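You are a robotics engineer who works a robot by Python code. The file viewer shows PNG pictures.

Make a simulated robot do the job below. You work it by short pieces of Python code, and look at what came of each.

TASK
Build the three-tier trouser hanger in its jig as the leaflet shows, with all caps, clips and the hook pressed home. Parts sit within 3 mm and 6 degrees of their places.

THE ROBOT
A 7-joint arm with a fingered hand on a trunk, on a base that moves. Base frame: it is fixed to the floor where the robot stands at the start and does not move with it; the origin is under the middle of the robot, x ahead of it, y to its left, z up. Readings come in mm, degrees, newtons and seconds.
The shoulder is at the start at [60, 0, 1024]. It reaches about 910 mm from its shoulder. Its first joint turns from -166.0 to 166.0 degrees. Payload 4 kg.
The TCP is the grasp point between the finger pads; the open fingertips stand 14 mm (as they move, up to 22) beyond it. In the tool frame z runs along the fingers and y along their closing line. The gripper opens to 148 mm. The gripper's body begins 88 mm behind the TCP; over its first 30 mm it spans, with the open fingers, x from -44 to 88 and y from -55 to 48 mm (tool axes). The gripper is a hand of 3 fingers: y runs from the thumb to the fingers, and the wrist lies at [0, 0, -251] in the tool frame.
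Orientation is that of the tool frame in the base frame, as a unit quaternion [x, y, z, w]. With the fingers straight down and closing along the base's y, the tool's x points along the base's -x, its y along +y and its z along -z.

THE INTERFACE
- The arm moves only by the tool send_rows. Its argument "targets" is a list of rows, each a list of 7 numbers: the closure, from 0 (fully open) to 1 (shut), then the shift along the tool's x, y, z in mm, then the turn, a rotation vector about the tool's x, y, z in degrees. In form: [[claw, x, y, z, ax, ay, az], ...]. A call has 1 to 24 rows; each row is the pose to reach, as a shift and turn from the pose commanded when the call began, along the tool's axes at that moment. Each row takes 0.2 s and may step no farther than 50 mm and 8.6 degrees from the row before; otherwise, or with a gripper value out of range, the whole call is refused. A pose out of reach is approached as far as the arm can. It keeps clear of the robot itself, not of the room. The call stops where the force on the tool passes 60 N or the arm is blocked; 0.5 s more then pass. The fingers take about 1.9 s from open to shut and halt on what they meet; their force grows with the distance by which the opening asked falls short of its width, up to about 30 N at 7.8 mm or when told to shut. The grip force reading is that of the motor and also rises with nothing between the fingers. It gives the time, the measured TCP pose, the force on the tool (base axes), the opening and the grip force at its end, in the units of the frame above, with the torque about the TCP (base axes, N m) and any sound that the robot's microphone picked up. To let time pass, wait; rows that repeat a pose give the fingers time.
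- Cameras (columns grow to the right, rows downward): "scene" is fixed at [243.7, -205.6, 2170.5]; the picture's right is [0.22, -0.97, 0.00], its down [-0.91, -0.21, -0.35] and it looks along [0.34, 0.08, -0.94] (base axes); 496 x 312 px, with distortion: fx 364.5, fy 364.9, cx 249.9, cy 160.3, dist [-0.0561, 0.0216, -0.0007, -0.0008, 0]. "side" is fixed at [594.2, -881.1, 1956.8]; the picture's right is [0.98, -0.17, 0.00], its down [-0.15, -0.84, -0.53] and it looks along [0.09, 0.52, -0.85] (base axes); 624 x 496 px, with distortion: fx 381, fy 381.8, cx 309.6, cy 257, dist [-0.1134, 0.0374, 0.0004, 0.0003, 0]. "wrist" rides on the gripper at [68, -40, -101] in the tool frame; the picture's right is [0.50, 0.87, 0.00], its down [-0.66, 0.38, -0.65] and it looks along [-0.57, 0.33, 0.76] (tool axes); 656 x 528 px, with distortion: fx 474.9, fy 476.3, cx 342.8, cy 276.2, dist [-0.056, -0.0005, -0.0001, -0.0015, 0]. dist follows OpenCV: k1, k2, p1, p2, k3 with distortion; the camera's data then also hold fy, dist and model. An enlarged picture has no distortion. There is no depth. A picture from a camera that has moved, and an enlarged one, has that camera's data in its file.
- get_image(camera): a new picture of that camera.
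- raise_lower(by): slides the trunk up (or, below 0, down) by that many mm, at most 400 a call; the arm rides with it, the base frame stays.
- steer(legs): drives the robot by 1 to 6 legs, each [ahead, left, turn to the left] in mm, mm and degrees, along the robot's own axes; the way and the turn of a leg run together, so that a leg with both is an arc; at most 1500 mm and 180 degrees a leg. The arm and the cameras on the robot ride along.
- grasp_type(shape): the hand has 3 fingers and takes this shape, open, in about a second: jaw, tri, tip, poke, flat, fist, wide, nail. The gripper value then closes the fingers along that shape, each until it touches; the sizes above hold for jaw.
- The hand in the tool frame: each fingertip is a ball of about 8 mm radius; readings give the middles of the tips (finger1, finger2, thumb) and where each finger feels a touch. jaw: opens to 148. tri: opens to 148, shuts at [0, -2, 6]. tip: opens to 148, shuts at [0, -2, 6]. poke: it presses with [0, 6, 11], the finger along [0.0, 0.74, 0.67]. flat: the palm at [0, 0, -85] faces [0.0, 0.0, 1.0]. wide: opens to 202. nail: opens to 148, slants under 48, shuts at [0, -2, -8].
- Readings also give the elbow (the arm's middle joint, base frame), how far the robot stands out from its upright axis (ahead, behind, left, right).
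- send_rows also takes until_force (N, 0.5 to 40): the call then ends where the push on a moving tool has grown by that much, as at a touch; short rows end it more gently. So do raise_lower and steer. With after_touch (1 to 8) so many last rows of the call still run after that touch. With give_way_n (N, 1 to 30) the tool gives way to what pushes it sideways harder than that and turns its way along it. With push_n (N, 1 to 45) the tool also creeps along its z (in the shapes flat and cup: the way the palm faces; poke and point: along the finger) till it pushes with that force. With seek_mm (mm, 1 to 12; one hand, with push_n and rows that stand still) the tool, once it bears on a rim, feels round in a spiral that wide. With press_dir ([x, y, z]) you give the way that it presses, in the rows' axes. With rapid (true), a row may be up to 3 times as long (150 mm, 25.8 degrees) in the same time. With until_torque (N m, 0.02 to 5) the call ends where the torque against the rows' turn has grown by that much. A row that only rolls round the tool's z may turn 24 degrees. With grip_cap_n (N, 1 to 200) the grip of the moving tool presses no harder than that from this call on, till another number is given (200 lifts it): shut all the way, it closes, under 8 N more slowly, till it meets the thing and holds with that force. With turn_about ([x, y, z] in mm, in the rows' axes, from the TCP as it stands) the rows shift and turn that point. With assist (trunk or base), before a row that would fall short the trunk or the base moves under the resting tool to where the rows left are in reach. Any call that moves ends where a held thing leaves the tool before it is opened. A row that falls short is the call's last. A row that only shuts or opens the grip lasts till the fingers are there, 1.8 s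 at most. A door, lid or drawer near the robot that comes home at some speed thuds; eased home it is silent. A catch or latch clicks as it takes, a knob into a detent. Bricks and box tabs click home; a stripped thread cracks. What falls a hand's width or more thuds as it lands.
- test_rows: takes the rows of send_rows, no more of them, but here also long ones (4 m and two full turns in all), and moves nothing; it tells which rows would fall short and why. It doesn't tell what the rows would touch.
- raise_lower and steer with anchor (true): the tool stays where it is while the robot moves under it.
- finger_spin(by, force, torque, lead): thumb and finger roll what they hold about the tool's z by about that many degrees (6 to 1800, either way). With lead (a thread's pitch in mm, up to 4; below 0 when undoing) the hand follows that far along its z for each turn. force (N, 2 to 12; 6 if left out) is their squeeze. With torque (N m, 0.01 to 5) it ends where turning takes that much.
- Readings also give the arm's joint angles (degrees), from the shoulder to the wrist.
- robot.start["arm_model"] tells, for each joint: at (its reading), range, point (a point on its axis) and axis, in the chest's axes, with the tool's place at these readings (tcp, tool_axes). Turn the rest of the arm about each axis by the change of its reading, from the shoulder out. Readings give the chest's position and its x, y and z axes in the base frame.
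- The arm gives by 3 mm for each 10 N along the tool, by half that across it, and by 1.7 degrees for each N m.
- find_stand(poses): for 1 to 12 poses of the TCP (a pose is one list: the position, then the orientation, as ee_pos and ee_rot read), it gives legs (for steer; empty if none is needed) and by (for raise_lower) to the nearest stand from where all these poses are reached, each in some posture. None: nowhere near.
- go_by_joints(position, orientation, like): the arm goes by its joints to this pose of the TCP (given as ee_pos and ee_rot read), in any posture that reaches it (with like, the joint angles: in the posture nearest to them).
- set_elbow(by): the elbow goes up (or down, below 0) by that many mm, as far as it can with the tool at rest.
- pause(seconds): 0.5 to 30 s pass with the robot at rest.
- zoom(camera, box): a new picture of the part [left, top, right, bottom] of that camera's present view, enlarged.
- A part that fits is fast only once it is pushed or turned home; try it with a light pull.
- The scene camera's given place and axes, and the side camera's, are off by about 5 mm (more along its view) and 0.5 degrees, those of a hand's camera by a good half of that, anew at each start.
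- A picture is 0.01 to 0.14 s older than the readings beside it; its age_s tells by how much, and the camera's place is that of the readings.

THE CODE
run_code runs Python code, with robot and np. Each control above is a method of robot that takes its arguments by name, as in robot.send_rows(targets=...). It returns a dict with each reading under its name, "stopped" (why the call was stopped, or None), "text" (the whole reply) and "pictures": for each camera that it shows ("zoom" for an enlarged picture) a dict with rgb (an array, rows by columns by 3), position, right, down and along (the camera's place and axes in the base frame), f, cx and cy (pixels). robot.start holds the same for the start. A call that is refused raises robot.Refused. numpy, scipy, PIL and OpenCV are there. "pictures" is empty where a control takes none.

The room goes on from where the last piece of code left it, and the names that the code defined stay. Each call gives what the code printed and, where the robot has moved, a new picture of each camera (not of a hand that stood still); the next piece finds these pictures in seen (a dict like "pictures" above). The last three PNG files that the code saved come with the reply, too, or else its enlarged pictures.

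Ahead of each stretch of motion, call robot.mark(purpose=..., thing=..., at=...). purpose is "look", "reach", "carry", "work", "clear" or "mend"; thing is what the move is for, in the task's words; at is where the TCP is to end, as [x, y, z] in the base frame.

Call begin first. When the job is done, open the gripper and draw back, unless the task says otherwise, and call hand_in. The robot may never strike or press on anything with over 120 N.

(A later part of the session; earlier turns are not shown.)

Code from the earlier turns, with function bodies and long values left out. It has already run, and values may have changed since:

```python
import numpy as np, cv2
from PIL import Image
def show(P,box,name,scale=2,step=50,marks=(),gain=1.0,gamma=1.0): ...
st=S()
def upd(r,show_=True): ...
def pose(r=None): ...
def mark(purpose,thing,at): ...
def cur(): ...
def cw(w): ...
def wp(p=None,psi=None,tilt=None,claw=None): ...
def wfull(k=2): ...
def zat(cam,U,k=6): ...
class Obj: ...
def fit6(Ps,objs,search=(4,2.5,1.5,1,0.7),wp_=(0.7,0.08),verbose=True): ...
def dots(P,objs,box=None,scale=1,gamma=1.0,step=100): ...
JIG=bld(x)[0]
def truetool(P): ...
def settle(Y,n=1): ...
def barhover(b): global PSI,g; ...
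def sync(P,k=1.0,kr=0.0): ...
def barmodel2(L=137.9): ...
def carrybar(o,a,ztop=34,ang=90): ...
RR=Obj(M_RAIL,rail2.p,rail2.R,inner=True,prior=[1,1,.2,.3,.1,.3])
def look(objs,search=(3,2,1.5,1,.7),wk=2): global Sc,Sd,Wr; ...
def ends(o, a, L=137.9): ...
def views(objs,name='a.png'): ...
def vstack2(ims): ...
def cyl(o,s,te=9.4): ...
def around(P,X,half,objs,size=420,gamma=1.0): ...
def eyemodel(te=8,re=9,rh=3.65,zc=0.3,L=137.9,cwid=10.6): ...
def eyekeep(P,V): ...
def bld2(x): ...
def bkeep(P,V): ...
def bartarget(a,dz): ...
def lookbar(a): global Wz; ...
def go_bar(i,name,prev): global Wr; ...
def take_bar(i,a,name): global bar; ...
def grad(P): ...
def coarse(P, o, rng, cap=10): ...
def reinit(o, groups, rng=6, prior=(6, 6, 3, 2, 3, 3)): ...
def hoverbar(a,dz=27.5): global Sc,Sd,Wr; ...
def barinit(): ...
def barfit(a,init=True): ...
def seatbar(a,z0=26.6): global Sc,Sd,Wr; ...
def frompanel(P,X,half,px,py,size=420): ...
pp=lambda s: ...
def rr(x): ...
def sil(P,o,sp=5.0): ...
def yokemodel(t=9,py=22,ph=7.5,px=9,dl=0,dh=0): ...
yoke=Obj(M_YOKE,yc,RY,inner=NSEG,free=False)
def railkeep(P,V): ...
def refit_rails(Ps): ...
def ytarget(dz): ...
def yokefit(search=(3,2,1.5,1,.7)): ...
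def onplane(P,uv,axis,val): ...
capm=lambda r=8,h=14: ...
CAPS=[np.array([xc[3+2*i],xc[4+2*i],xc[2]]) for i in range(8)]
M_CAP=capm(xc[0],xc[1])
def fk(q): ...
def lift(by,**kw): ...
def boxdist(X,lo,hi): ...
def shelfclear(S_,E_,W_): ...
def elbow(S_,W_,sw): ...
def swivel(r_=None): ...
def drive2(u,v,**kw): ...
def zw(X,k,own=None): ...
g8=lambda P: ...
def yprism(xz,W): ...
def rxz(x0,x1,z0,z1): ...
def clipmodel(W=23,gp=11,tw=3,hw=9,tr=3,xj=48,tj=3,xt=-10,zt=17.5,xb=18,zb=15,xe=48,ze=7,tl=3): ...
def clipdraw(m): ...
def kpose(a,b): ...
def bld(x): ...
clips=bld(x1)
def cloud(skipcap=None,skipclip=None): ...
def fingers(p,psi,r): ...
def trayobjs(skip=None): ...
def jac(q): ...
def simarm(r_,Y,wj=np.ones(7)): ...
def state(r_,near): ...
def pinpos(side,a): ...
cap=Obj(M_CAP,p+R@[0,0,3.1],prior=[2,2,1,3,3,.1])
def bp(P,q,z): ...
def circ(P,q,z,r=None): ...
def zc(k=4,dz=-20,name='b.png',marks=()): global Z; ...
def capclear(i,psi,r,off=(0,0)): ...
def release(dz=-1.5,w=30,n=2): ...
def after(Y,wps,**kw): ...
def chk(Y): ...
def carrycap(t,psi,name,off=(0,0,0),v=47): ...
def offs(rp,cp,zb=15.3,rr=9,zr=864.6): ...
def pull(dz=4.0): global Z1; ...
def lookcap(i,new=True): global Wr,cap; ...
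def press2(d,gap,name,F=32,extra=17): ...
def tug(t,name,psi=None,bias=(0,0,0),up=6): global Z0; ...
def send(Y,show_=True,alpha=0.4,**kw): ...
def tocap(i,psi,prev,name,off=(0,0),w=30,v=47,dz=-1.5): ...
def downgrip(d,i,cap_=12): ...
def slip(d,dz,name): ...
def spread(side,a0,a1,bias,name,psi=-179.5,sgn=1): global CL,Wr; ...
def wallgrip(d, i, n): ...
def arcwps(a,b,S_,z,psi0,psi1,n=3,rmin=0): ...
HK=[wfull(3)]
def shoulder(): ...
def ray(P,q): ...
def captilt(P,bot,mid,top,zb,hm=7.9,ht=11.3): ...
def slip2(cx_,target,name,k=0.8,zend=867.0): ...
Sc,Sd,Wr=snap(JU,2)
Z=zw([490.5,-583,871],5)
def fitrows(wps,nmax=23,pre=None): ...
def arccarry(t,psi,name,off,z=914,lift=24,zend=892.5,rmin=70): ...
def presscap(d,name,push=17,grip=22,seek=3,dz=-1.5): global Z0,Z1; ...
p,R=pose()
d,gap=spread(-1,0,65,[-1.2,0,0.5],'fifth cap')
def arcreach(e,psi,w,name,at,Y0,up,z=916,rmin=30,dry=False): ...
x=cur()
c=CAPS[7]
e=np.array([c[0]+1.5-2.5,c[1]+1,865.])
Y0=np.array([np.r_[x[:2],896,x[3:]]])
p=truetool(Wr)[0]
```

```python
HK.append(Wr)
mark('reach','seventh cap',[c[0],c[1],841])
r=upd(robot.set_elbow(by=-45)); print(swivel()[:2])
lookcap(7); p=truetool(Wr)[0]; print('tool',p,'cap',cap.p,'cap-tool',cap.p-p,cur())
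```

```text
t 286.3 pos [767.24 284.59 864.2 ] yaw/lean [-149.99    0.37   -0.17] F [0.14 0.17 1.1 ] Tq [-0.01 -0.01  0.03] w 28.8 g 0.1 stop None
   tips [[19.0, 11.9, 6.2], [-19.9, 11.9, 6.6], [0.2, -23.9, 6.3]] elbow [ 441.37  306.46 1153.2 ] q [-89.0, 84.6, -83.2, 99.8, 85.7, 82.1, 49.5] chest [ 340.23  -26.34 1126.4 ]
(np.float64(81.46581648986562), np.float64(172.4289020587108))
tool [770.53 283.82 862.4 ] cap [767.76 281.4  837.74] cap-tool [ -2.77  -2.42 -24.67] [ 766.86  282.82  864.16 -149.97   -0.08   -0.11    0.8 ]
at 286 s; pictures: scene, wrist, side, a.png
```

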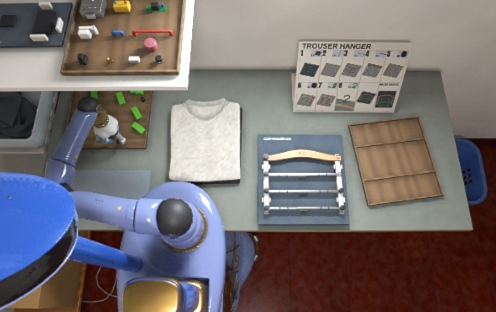

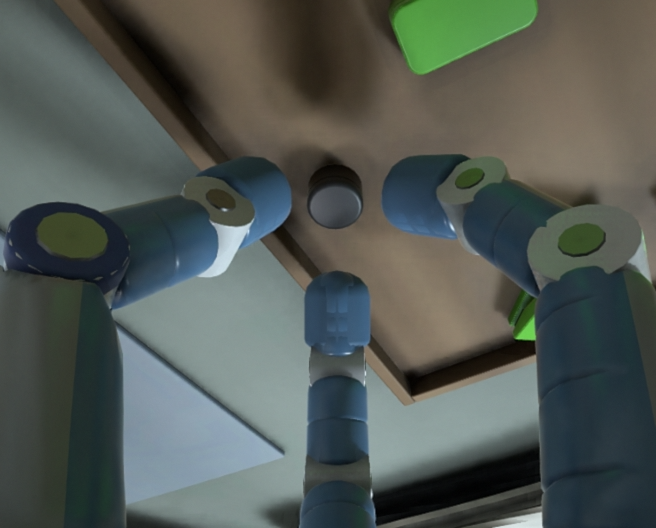

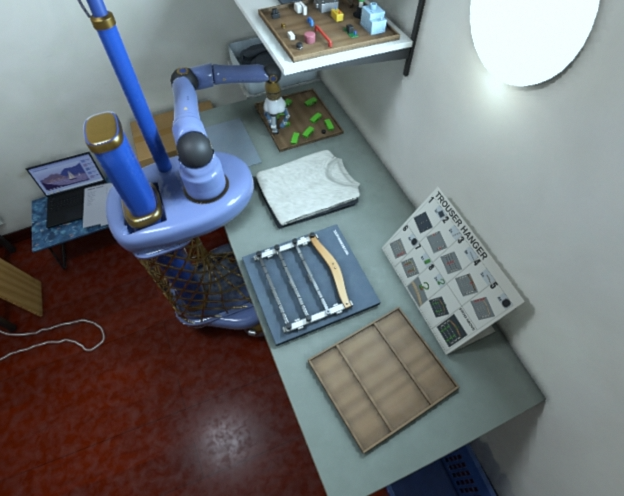

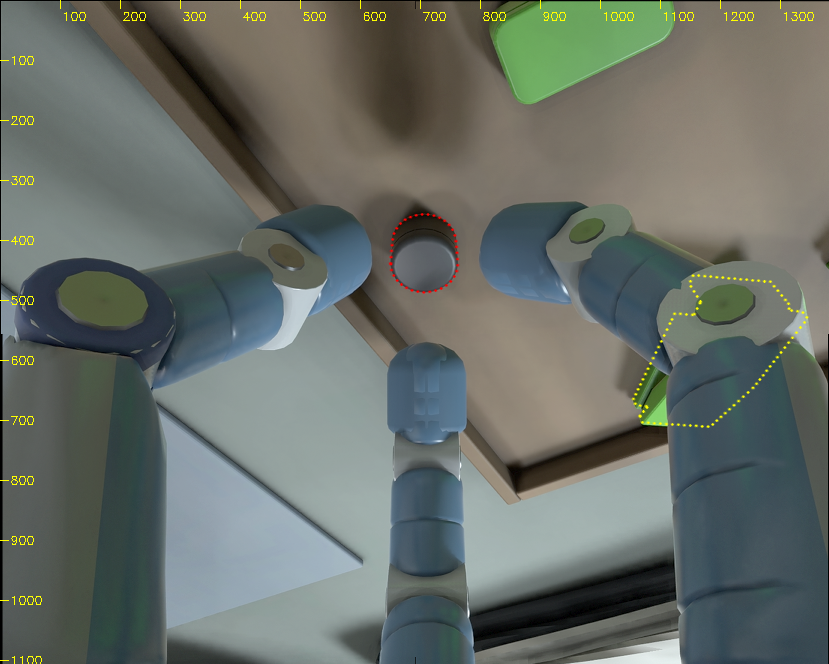

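```python
ok=downgrip([-1.9,-2.2,-21.3],7)
if ok and 11<st.r['width']<16:
    br=cur()[:3]-pose()[0]; print('belief-reading',br)
    t=pinpos(-1,195); r=arccarry(t,-180,'seventh cap',np.r_[br[:2]*0.5,0]+[-1.2,-0.5,3.5],rmin=0); zc()
```

```text
t 287.7 pos [764.61 279.75 841.3 ] yaw/lean [-150.03    0.02   -0.11] F [-0.03  0.31 -0.8 ] Tq [-0.   -0.01  0.  ] w 28.8 g 0.0 stop None
   tips [[19.0, 11.9, 6.2], [-19.9, 11.9, 6.6], [0.2, -23.9, 6.3]] elbow [ 443.28  309.93 1149.  ] q [-89.0, 85.7, -80.9, 100.5, 87.3, 80.0, 48.7] chest [ 340.33  -26.37 1126.6 ]
    {"joints allow a turn about the tool's z of": [120.0, -220.0]}
   reading-aim [-0.35 -0.88 -1.56] [-0.03  0.09 -0.07]
t 289.0 pos [764.51 279.77 841.4 ] yaw/lean [-150.03    0.13   -0.1 ] F [0.34 1.05 1.  ] Tq [-0.   -0.01  0.02] w 12.3 g 11.7 stop None
   tips [[12.0, 6.7, 6.1], [-12.1, 5.7, 6.0], [-0.3, -13.8, 6.1]] elbow [ 443.28  309.93 1149.  ] q [-89.0, 85.6, -80.9, 100.6, 87.3, 80.0, 48.7] chest [ 340.23  -26.34 1126.6 ]
    {'mean force': [-0.32, 0.03, 0.25], 'touch': [[6.8, 3.9, 4.8], [-6.6, 3.7, 6.0], [0.0, -9.3, 6.9]], "joints allow a turn about the tool's z of": [120.0, -220.0]}
belief-reading [0.45 0.85 1.46]
rows 24 end q [ 36.9   84.63 -83.    52.5   81.49  87.76   0.79] j7 range 0.7907630994958245 48.664269236888956 min clear 76.32757393482808 min swivel 80.56627736008353
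{'rapid': True}
t 294.2 pos [ 683.74 -578.98  892.9 ] yaw/lean [-179.96   -0.13   -0.1 ] F [ 0.9 -0.1 -0.2] Tq [ 0.01  0.02 -0.02] w 12.4 g 11.7 stop None
   tips [[12.0, 6.7, 6.1], [-11.7, 6.1, 5.9], [-0.3, -13.8, 6.1]] elbow [ 648.12 -255.33 1157.3 ] q [36.0, 84.3, -82.1, 54.5, 80.6, 86.8, -0.3] chest [ 339.55  -26.19 1127.7 ]
    {'touch': [[7.5, 4.1, 6.1], [-6.3, 3.5, 6.1], [0.3, -8.9, 6.6]], "joints allow a turn about the tool's z of": [170.0, -170.0]}
   reading-aim [-2.38  2.23 -3.1 ] [-0.1   0.13  0.04]
at 294 s; pictures: scene, wrist, side, b.png
```

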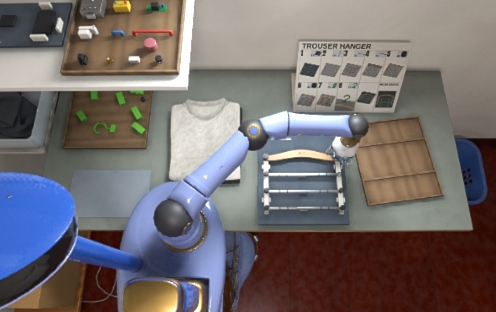

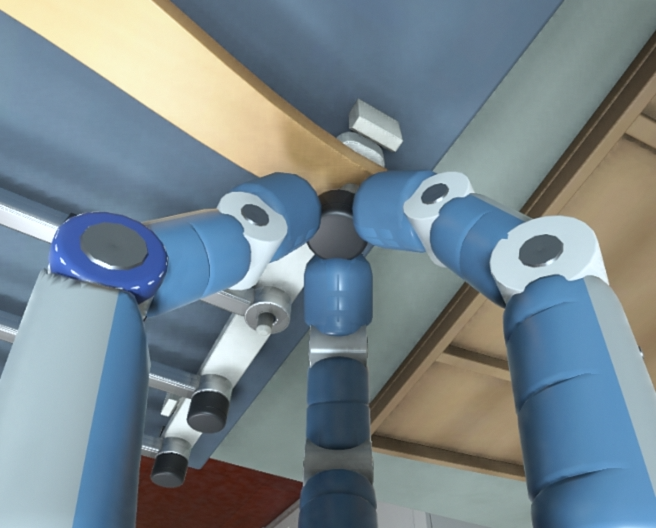

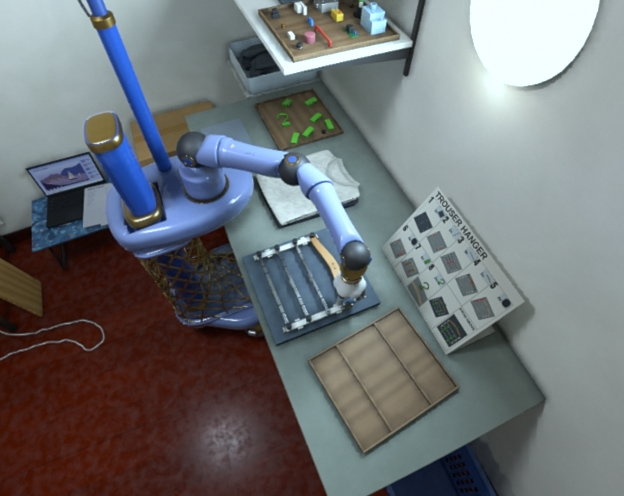

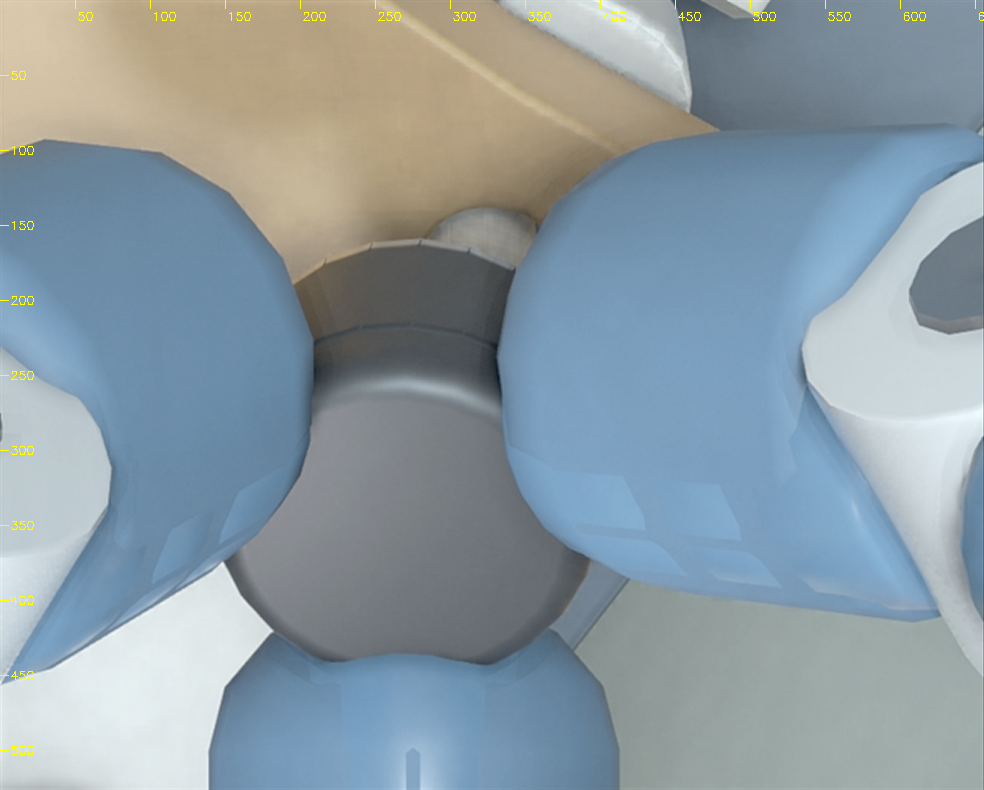

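```python
pt,Rt=truetool(Z)
cx_=captilt(Z,[(195,190),(216,172),(247,161),(281,159),(313,165),(343,178)],[(209,228),(240,217),(274,215),(308,221),(331,230)],[(150,372),(162,397),(180,417),(205,435),(392,375),(380,400),(360,422),(340,436)],15.5)
rp_=[(285,158),(292,148),(305,140),(322,137),(340,140),(355,148)]
rg=circ(Z,rp_,864.9,3.72); print(rg,pt,'shift',rg[0]-cx_[:2])
Wr=wfull(2); CL=[Obj(M_CAP,pinpos(-1,a)+[0,0,4.8],free=False) for a in(0,65)]
fit6([Wr],[RR,JIG,yoke]+CL,search=(4,3,2,1.5,1,.7),wp_=(2.5,.1)); p2=truetool(Wr)[0]; print(p2,t,'shift2',t[:2]-(cx_[:2]+(p2-pt)[:2]))
Image.fromarray(dots(Wr,[RR,JIG,yoke]+CL,None,.6,.7)).save('a.png')
```

```text
cap bottom [ 683.66 -579.15  877.29] lean deg [-0.11  4.7 ] res 0.15647464080570472
(array([ 685.14, -582.3 ]), np.float64(0.12)) [ 684.08 -578.97  893.24] shift [ 1.48 -3.15]
wrist own [1.54 0.38 1.05] [ 0.09 -0.04  0.09]
inliers [('wrist', 62, 51), ('wrist', 134, 131), ('wrist', 25, 20), ('wrist', 28, 26)]
[ 685.75 -578.55  894.19] [ 687.09 -581.14  872.62] shift2 [ 1.77 -2.41]
at 294 s; pictures: a.png
```

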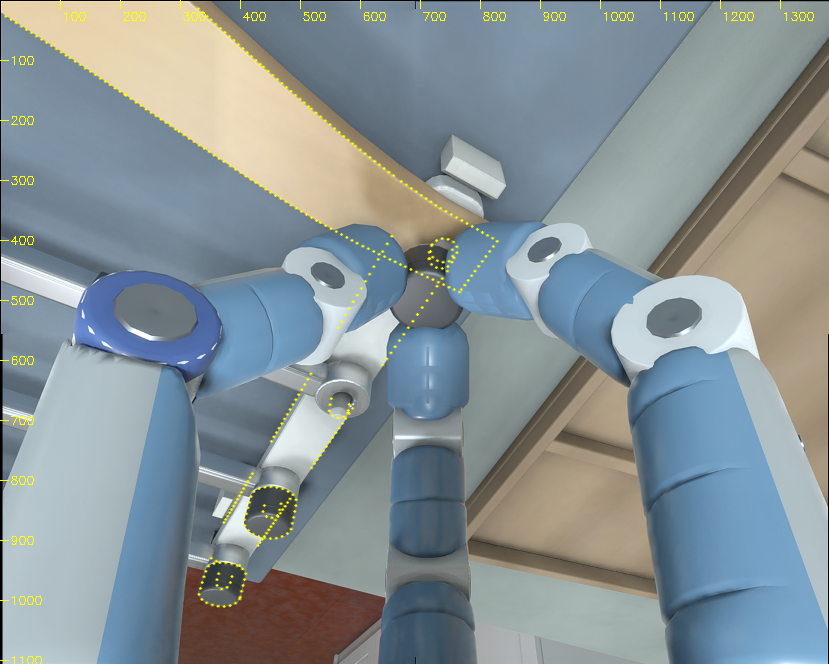

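```python
x=cur(); y=x.copy(); y[:3]+=[1.3,-2.0,-3.5]; y[4]+=2.5
y[1]-=15.5*np.radians(2.5)
r=send(np.array([y,y]),alpha=0); zc()
```

```text
t 294.8 pos [ 686.76 -582.43  890.9 ] yaw/lean [-179.96   -0.3     2.45] F [ 0.08 -0.12  0.6 ] Tq [-0.   -0.01 -0.01] w 12.4 g 11.7 stop None
   tips [[12.0, 6.7, 6.1], [-11.7, 6.1, 5.9], [-0.3, -13.8, 6.1]] elbow [ 632.49 -270.57 1154.5 ] q [40.0, 84.9, -81.1, 47.1, 80.1, 89.4, 3.1] chest [ 339.57  -26.09 1127.7 ]
    {'touch': [[8.9, 3.6, 5.4], [-7.4, 4.5, 6.0], [0.8, -9.2, 6.0]], "joints allow a turn about the tool's z of": [160.0, -180.0]}
   reading-aim [ 0.29  0.57 -0.36] [-0.02  0.27  0.04]
at 295 s; pictures: scene, wrist, side, b.png
```

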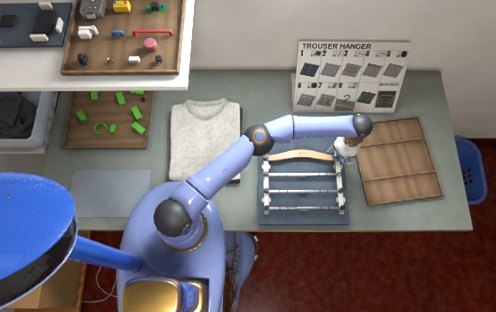

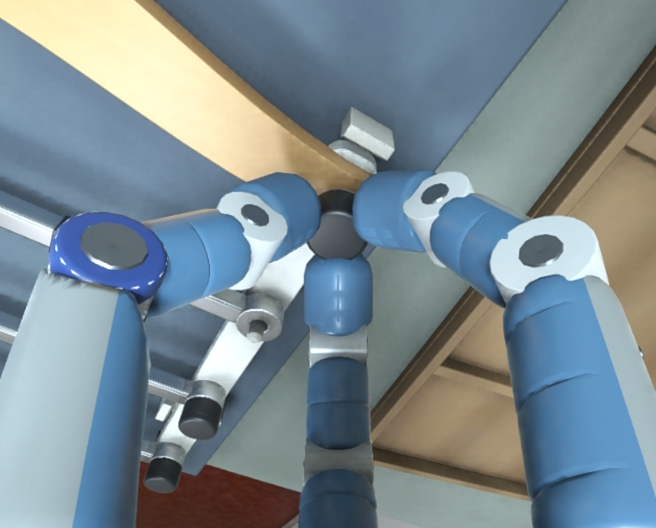

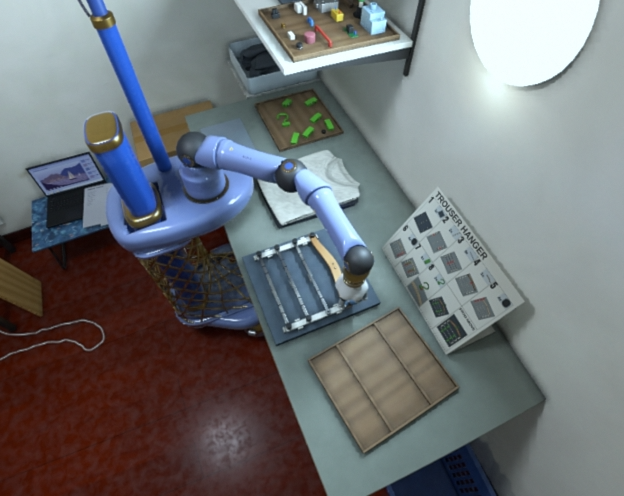

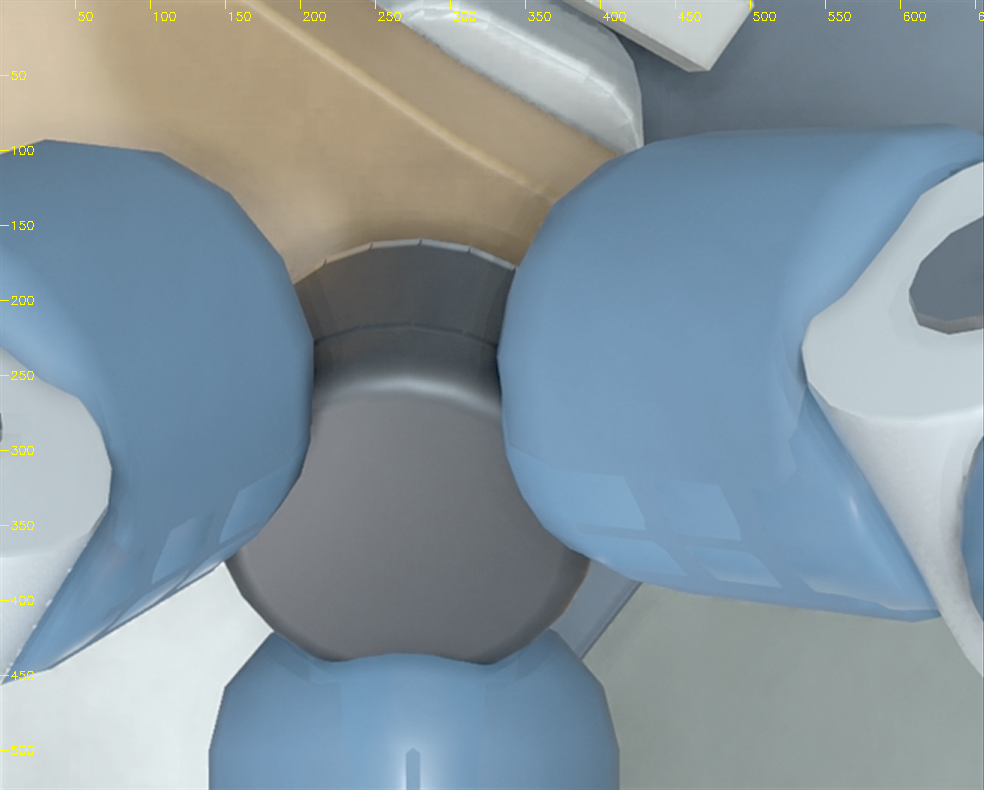

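```python
rel=Rt.T@(cx_[:3]-pt)
Wr=wfull(2); fit6([Wr],[RR,JIG,yoke]+CL,search=(4,3,2,1.5,1,.7),wp_=(2.5,.1)); p2,R2=truetool(Wr); cb=p2+R2@rel
d=np.array([686.9,-581.6])-cb[:2]; print(p2,cb,d)
if np.linalg.norm(d)<3:
    x=cur(); zs=list(np.arange(-0.5,867.3-cb[2]-0.1,-2.0))+[867.3-cb[2]]
    rows=[np.r_[x[:3]+[d[0],d[1],dz],x[3:]] for dz in zs]
    mark('carry','seventh cap',rows[-1][:3]); r=send(np.array(rows),alpha=0,until_force=3.2)
zc()
```

```text
wrist own [1.22 0.72 0.35] [0.06 0.   0.12]
inliers [('wrist', 58, 50), ('wrist', 139, 134), ('wrist', 24, 17), ('wrist', 29, 26)]
[ 688.56 -581.7   891.53] [ 688.13 -581.16  875.59] [-1.23 -0.44]
t 296.3 pos [ 685.87 -585.    888.1 ] yaw/lean [179.93  -0.19   2.44] F [ 0.68 -0.15 -0.3 ] Tq [-0.02  0.05  0.  ] w 12.9 g 12.0 stop stopped in row 5: the force on the tool changed by as much as was asked; the commanded pose now lies on the row's line, as far along as the tool got
   tips [[12.1, 6.4, 6.2], [-11.0, 7.3, 4.4], [-0.3, -13.8, 6.1]] elbow [ 632.53 -270.38 1153.1 ] q [40.4, 85.0, -80.8, 46.6, 80.1, 89.1, 3.2] chest [ 339.51  -26.38 1127.7 ]
    {'touch': [[7.6, 3.8, 6.1], [-7.5, 3.4, 5.7], [0.4, -9.7, 5.6]], "joints allow a turn about the tool's z of": [170.0, -180.0], 'stopped in row 5': "the force on the tool changed by as much as was asked; the commanded pose now lies on the row's line, as far along as the tool got"}
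at 296 s; pictures: scene, wrist, side, b.png
```

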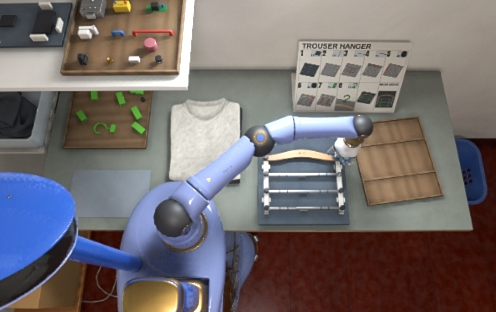

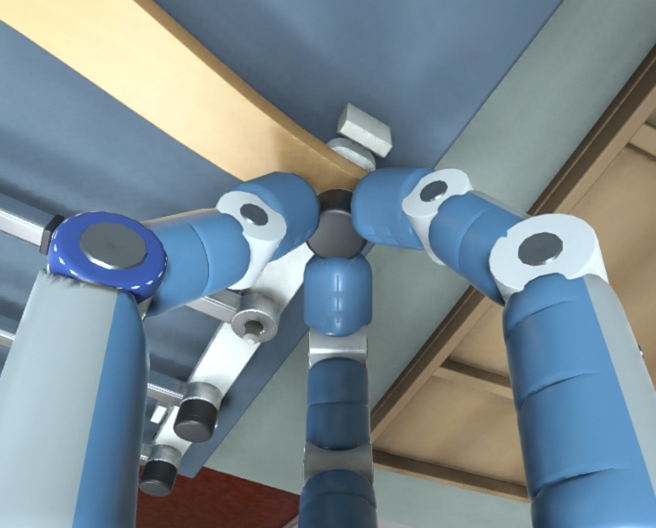

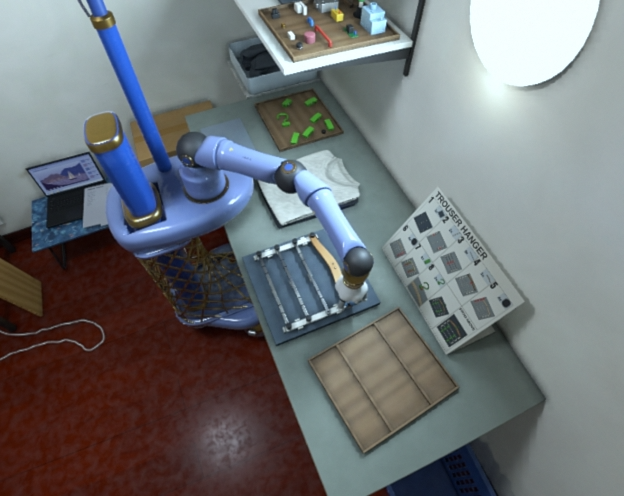

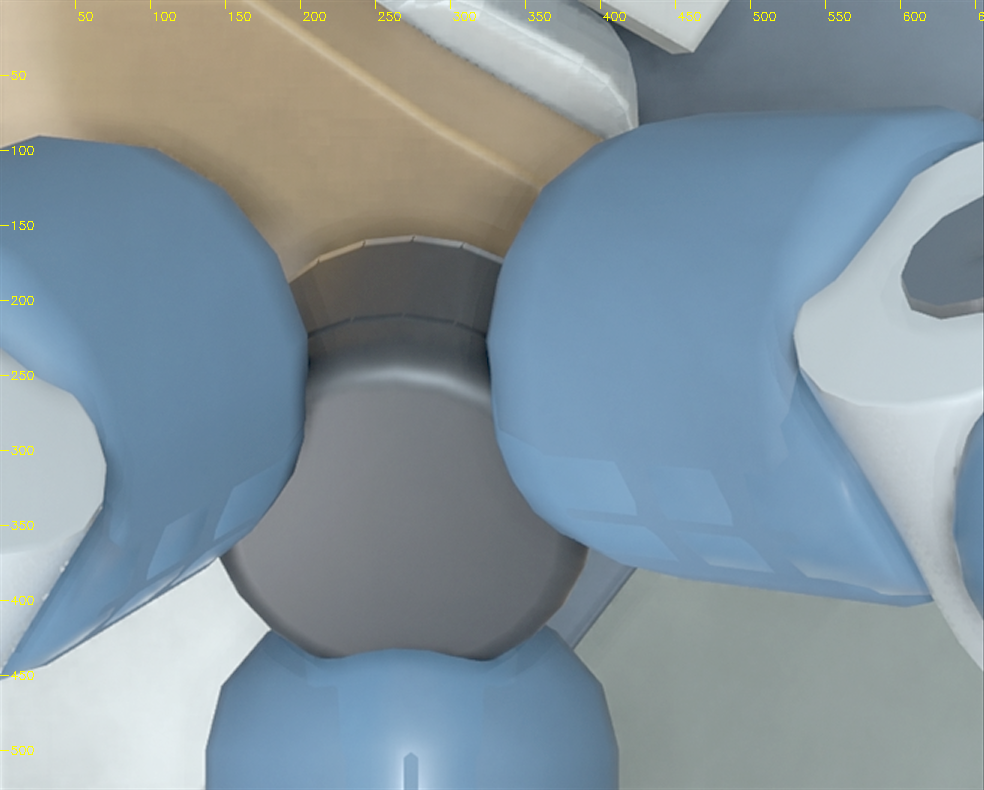

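```python
pt,Rt=truetool(Z)
cx_=captilt(Z,[(191,187),(211,172),(242,160),(275,156),(307,161),(334,172)],[(205,223),(236,212),(268,209),(302,214),(324,223)],[(146,369),(158,394),(178,416),(203,434),(391,366),(378,394),(358,418),(337,434)],15.8); rel=Rt.T@(cx_[:3]-pt)
Wr=wfull(2); fit6([Wr],[RR,JIG,yoke]+CL,search=(4,3,2,1.5,1,.7),wp_=(2.5,.1)); p2,R2=truetool(Wr); cb=p2+R2@rel
d=np.array([686.9,-581.6])-cb[:2]; print(p2,cb,d,cur())
A=zat('side',[687,-582,872],6); Image.fromarray(show(A,[237,188,387,308],None,scale=5,step=0,gamma=.7)).save('a.png')
```

```text
cap bottom [ 685.39 -584.48  872.5 ] lean deg [1.54 2.8 ] res 0.08520584347363958
wrist own [1.01 1.31 0.69] [ 0.08 -0.05  0.08]
inliers [('wrist', 54, 21), ('wrist', 135, 131), ('wrist', 25, 19), ('wrist', 29, 28)]
[ 687.   -583.94  888.93] [ 686.54 -583.12  873.09] [0.36 1.52] [ 685.24 -583.44  888.1  -179.99    2.47    0.04    1.  ]
at 296 s; pictures: a.png
```

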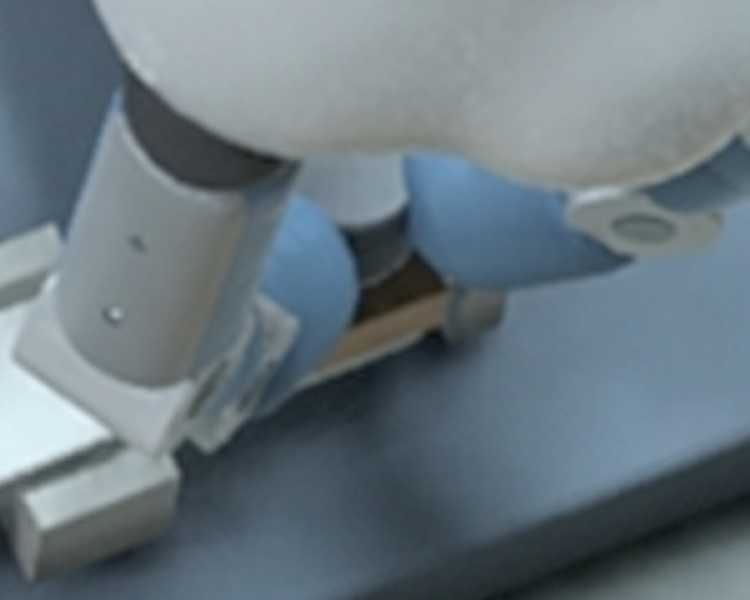

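```python
x=cur(); rows=[np.r_[x[:3]+[0.4,1.5,dz],x[3:]] for dz in (0.3,-1.2,-2.7,-4.2,-5.7)]
mark('carry','seventh cap',rows[-1][:3]); r=send(np.array(rows),alpha=0,until_force=3.2); zc()
```

```text
t 297.6 pos [ 686.84 -582.96  883.5 ] yaw/lean [179.93  -0.19   2.44] F [ 0.16 -0.65 -0.3 ] Tq [-0.02  0.02 -0.01] w 12.7 g 12.1 stop None
   tips [[12.1, 6.4, 6.2], [-11.0, 7.3, 4.4], [-0.3, -13.8, 6.1]] elbow [ 632.12 -273.56 1149.2 ] q [40.1, 85.4, -80.4, 47.0, 80.0, 88.5, 3.2] chest [ 339.41  -26.36 1127.7 ]
    {'touch': [[8.3, 4.7, 5.8], [-6.7, 3.6, 6.0], [0.0, -10.0, 6.8]], "joints allow a turn about the tool's z of": [160.0, -180.0]}
   reading-aim [ 1.2  -1.02  1.1 ] [-0.03  0.16 -0.08]
at 298 s; pictures: scene, wrist, side, b.png
```

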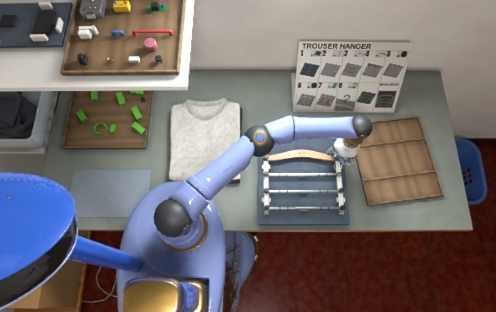

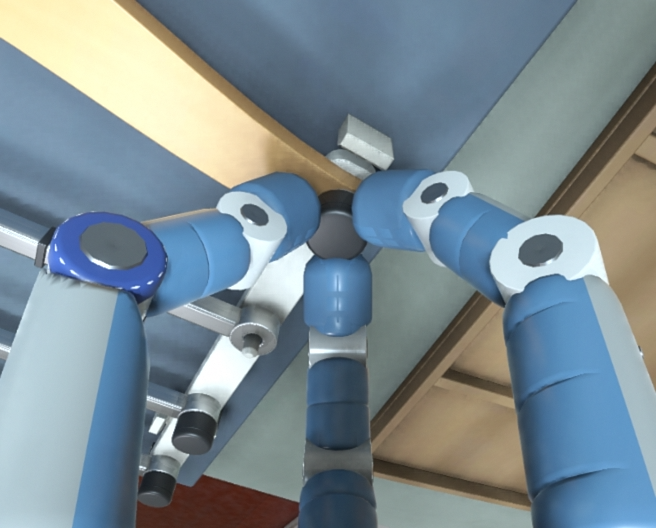

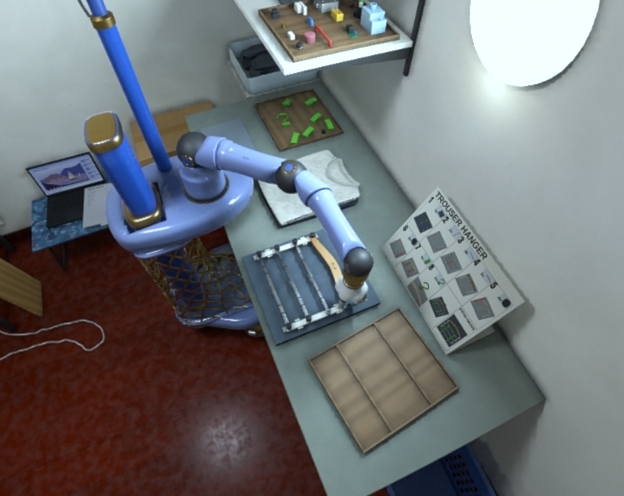

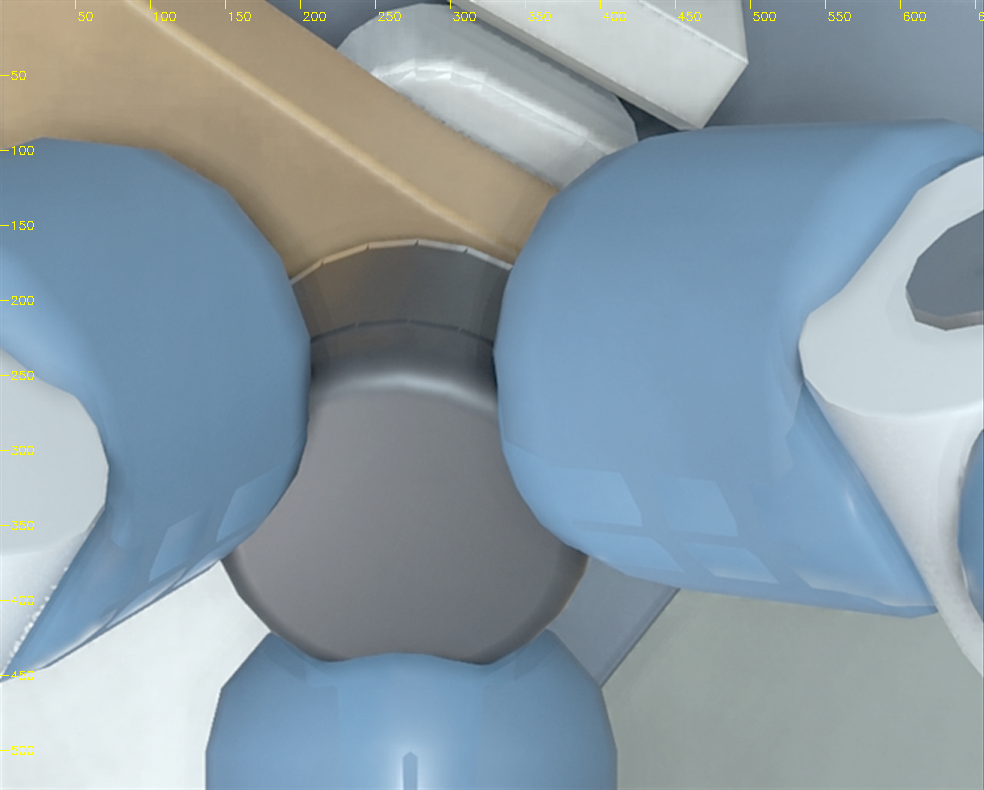

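```python
x=cur(); c=CAPS[4]; e=np.array([c[0]-3,c[1]+0.5,866.])
mark('clear','seventh cap',x[:3]+[0,0,22]); Y1=release(-1.0,30); send(Y1,alpha=0,show_=False)
x=cur(); Y0=np.array([np.r_[x[:2],x[2]+12,x[3:]]])
r=arcreach(e,-180,30,'eighth cap',[c[0],c[1],841],Y0,906,rmin=40)
lookcap(4); p=truetool(Wr)[0]; print('tool',p,'cap',cap.p,'cap-tool',cap.p-p,'tool-aim',p-e)
```

```text
rows 24 end q [-53.27  86.22 -81.5   62.73  82.71  84.2   80.89] j7 range 3.3310295277695365 80.89242915641256 min clear 72.79613199252942 min swivel 79.21025163558126
{'rapid': True}
t 304.1 pos [957.06 204.91 865.1 ] yaw/lean [-179.84    0.11   -0.01] F [-0.59  0.13 -0.2 ] Tq [0.02 0.03 0.01] w 31.9 g 0.0 stop None
   tips [[20.2, 11.2, 6.3], [-20.6, 11.6, 6.4], [-0.1, -23.3, 5.8]] elbow [ 632.44  218.2  1145.  ] q [-53.0, 85.9, -80.6, 62.3, 81.9, 83.5, 81.1] chest [ 340.99  -26.62 1128.2 ]
    {"joints allow a turn about the tool's z of": [90.0, -260.0]}
   reading-aim [ 2.47  0.16 -0.9 ] [-0.01 -0.11  0.16]
tool [959.88 203.87 865.82] cap [958.05 204.72 837.78] cap-tool [ -1.84   0.85 -28.04] tool-aim [ 5.29 -0.88 -0.18]
at 304 s; pictures: scene, wrist, side, a.png
```

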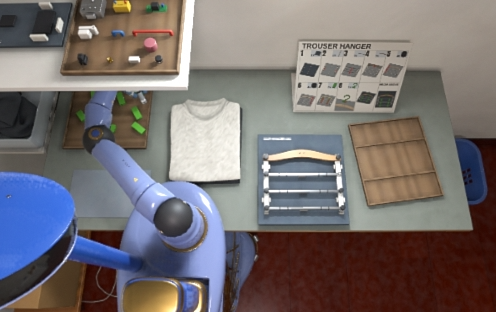

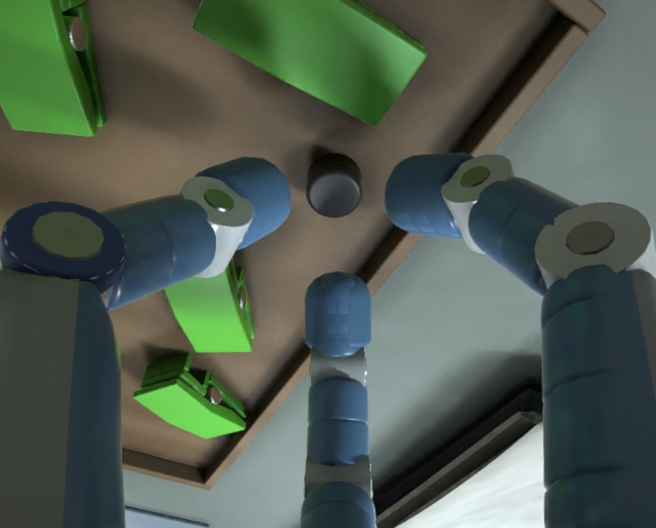

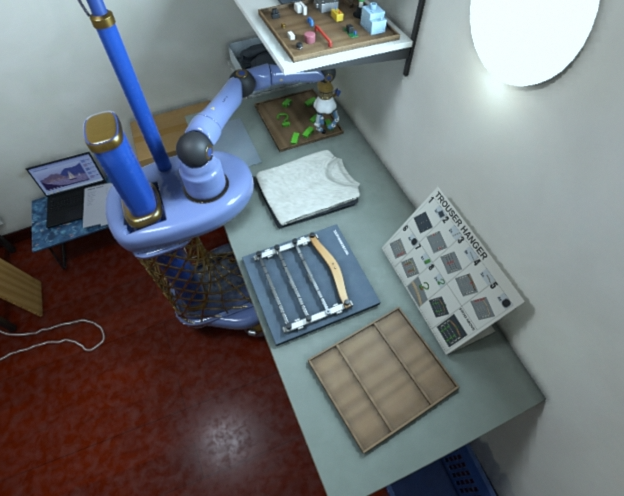

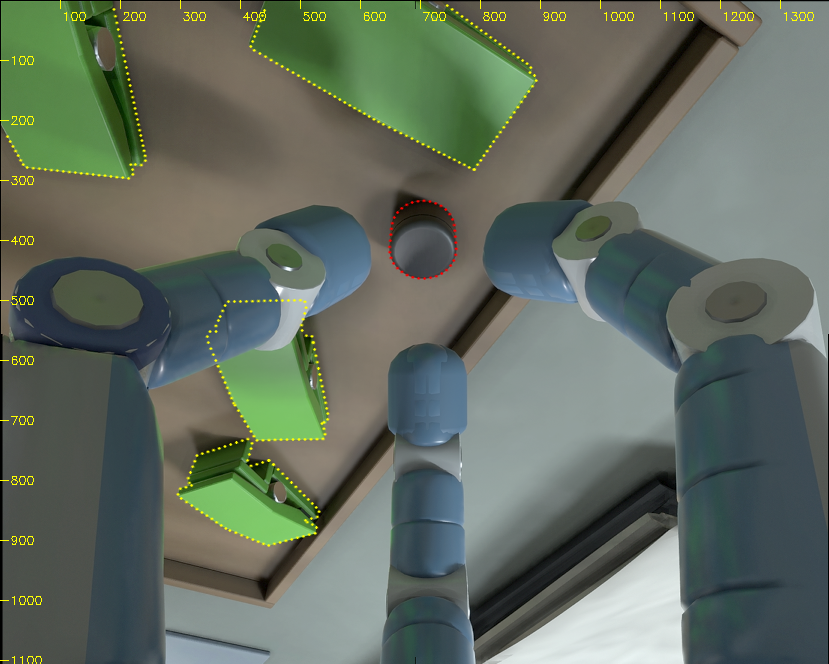

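```python
CP=[zw(clips[4].p+clips[4].R@[15,0,8],5,Wr.own),zw(clips[1].p+clips[1].R@[25,-8,8],3,Wr.own),Wr]
ok=downgrip([-1.8,0.8,-24.6],4)
CP.append(wfull(3))
if ok and 11<st.r['width']<16:
    br=cur()[:3]-pose()[0]; print('belief-reading',br)
    t=pinpos(-1,130); r=arccarry(t,-180,'eighth cap',np.r_[br[:2]*0.5,0]+[-0.3,-1.8,4.0],rmin=40); zc()
Image.fromarray(show(CP[0],[0,0,656,528],None,scale=1.6,step=0,gamma=.6)).save('a.png')
```

```text
t 305.5 pos [954.08 205.78 840.2 ] yaw/lean [-179.84    0.11   -0.01] F [-1.39  0.21  0.2 ] Tq [ 0.02 -0.03  0.01] w 31.9 g 0.1 stop None
   tips [[20.2, 11.2, 6.3], [-20.6, 11.6, 6.4], [-0.1, -23.3, 5.8]] elbow [ 628.22  220.38 1133.8 ] q [-53.3, 88.6, -80.3, 62.7, 84.3, 82.0, 80.7] chest [ 341.02  -27.85 1130.8 ]
    {"joints allow a turn about the tool's z of": [90.0, -250.0]}
   reading-aim [ 0.3   0.17 -0.84] [-0.01 -0.08  0.11]
t 307.2 pos [954.1  205.88 840.3 ] yaw/lean [-179.84    0.11   -0.01] F [-0.27  0.16 -0.6 ] Tq [ 0.01 -0.    0.02] w 15.1 g 11.6 stop None
   tips [[13.5, 7.6, 5.1], [-11.0, 6.2, 4.1], [-0.6, -15.2, 4.7]] elbow [ 628.22  220.38 1133.8 ] q [-53.4, 88.6, -80.3, 62.7, 84.3, 82.0, 80.7] chest [ 341.02  -27.85 1130.7 ]
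    {'mean force': [0.09, -0.09, 0.47], 'touch': [[8.4, 5.3, 5.1], [-5.9, 4.0, 4.8], [0.0, -8.9, 5.4]], "joints allow a turn about the tool's z of": [90.0, -250.0]}
belief-reading [-0.32 -0.27  0.74]
rows 24 end q [ 36.98  83.07 -81.57  64.19  80.08  85.52 -10.57] j7 range -10.570760586606683 80.8460959046159 min clear 74.81540145263766 min swivel 79.1316592005945
{'rapid': True}
t 312.2 pos [ 622.89 -583.82  893.6 ] yaw/lean [-179.84    0.27    0.32] F [ 0.35 -0.28 -0.5 ] Tq [-0.01 -0.05  0.  ] w 15.5 g 11.9 stop None
   tips [[12.6, 6.5, 5.0], [-11.0, 6.2, 4.1], [0.0, -14.3, 5.9]] elbow [ 641.79 -263.44 1163.9 ] q [37.7, 82.4, -80.6, 63.0, 79.1, 85.3, -10.1] chest [ 339.7   -26.43 1126.2 ]
    {'touch': [[9.0, 4.0, 5.9], [-6.4, 3.0, 4.9], [-0.7, -9.2, 4.4]], "joints allow a turn about the tool's z of": [180.0, -160.0]}
   reading-aim [ 1.25 -0.12 -2.9 ] [ 0.32 -0.27  0.16]
at 312 s; pictures: scene, wrist, side, b.png, a.png
```

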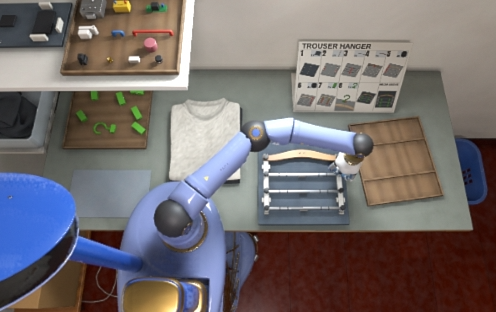

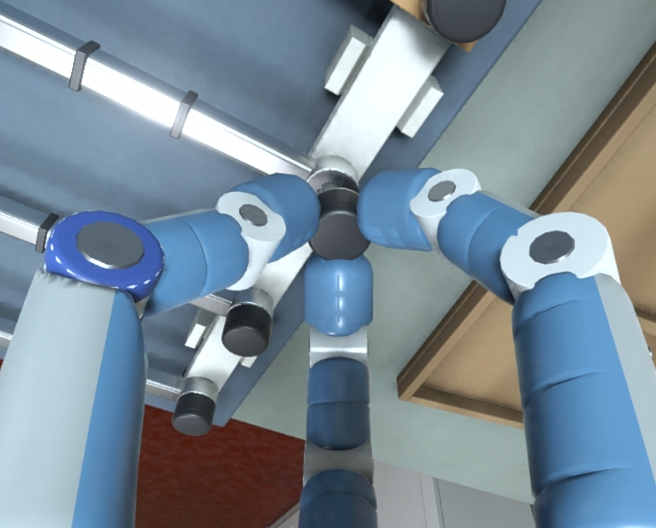

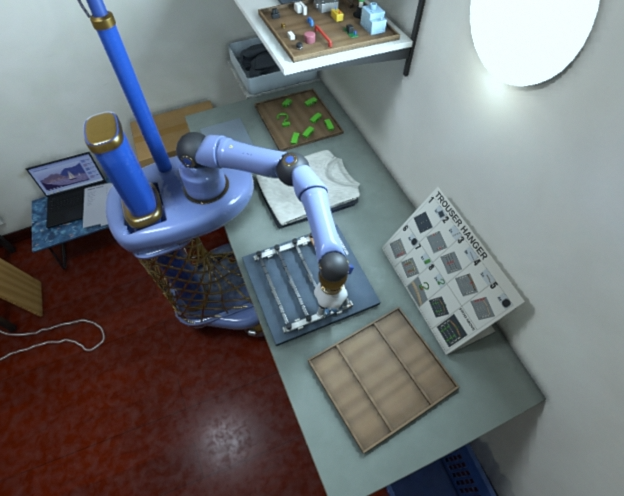

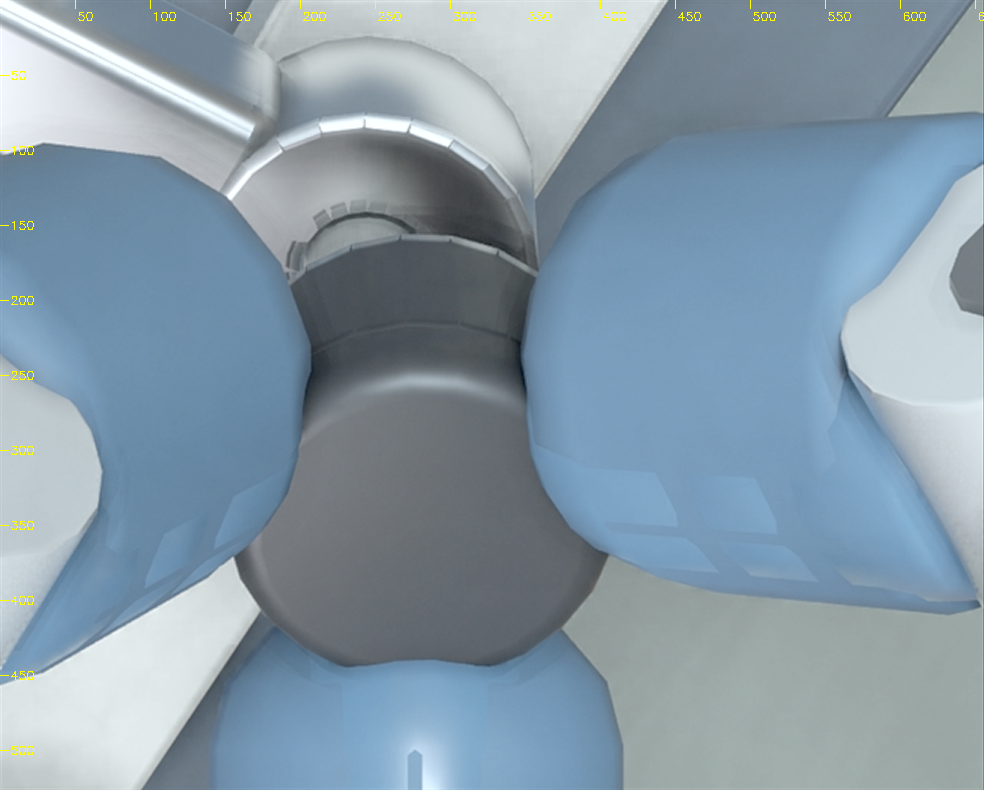

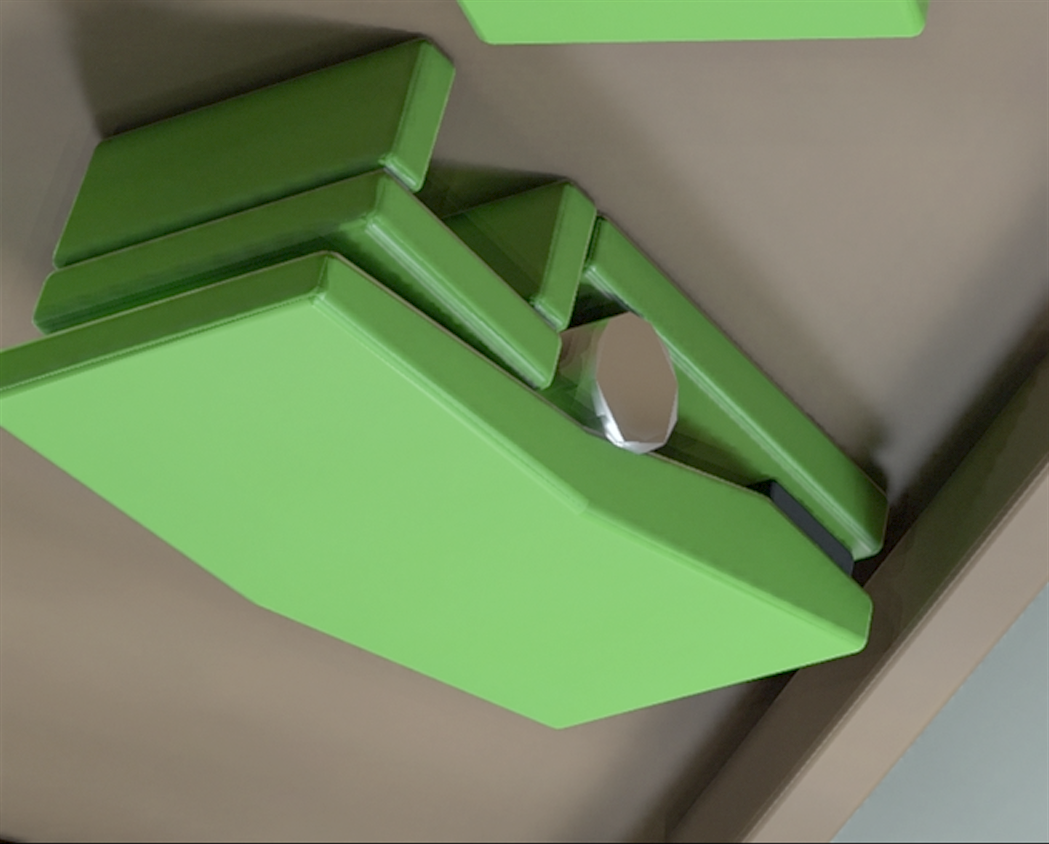

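```python
pt,Rt=truetool(Z)
cx_=captilt(Z,[(192,188),(204,177),(233,163),(266,156),(300,157),(332,166),(358,181)],[(208,235),(238,221),(272,215),(305,217),(338,226)],[(157,370),(163,390),(180,415),(205,434),(230,444),(404,372),(392,398),(375,420),(350,437)],15.0)
rp_=[(149,127),(162,109),(185,91),(212,79),(242,75),(273,78),(302,90),(327,109),(346,133),(356,160)]
rg=circ(Z,rp_,864.6,9); d=rg[0]-cx_[:2]; print(rg,circ(Z,rp_,864.6),pt,'shift',d)
if np.linalg.norm(d)<4.5: presscap(d*0.85,'eighth cap',push=18,dz=-3)
```

```text
cap bottom [ 623.73 -583.95  879.64] lean deg [ 0.79 -0.76] res 0.14793679558645634
(array([ 620.59, -582.76]), np.float64(0.22)) (array([ 620.99, -582.61,    8.67]), np.float64(0.1)) [ 622.97 -584.64  894.02] shift [-3.13  1.2 ]
t 316.0 pos [ 618.49 -583.34  878.3 ] yaw/lean [179.94   0.42   1.68] F [-0.02  0.82  3.4 ] Tq [-0.02 -0.03  0.02] w 16.8 g 22.6 stop stopped in row 3: it sank and bears again, or is held from two sides; the commanded pose is now the measured one
   tips [[11.9, 7.2, 3.7], [-9.8, 5.4, 3.5], [-0.4, -13.7, 3.7]] elbow [ 635.08 -269.1  1158.5 ] q [39.2, 83.1, -78.5, 61.4, 78.5, 85.0, -9.5] chest [ 339.53  -26.29 1126.  ]
    {'mean force': [0.8, 0.55, 6.53], 'touch': [[9.6, 4.7, 3.7], [-6.7, 4.2, 4.3], [-0.3, -8.5, 4.0]], "joints allow a turn about the tool's z of": [180.0, -160.0], 'the tool went since the first touch': [0.0, -0.1, -6.7], 'stopped in row 3': 'it sank and bears again, or is held from two sides; the commanded pose is now the measured one'}
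at 316 s; pictures: scene, wrist, side, b.png
```

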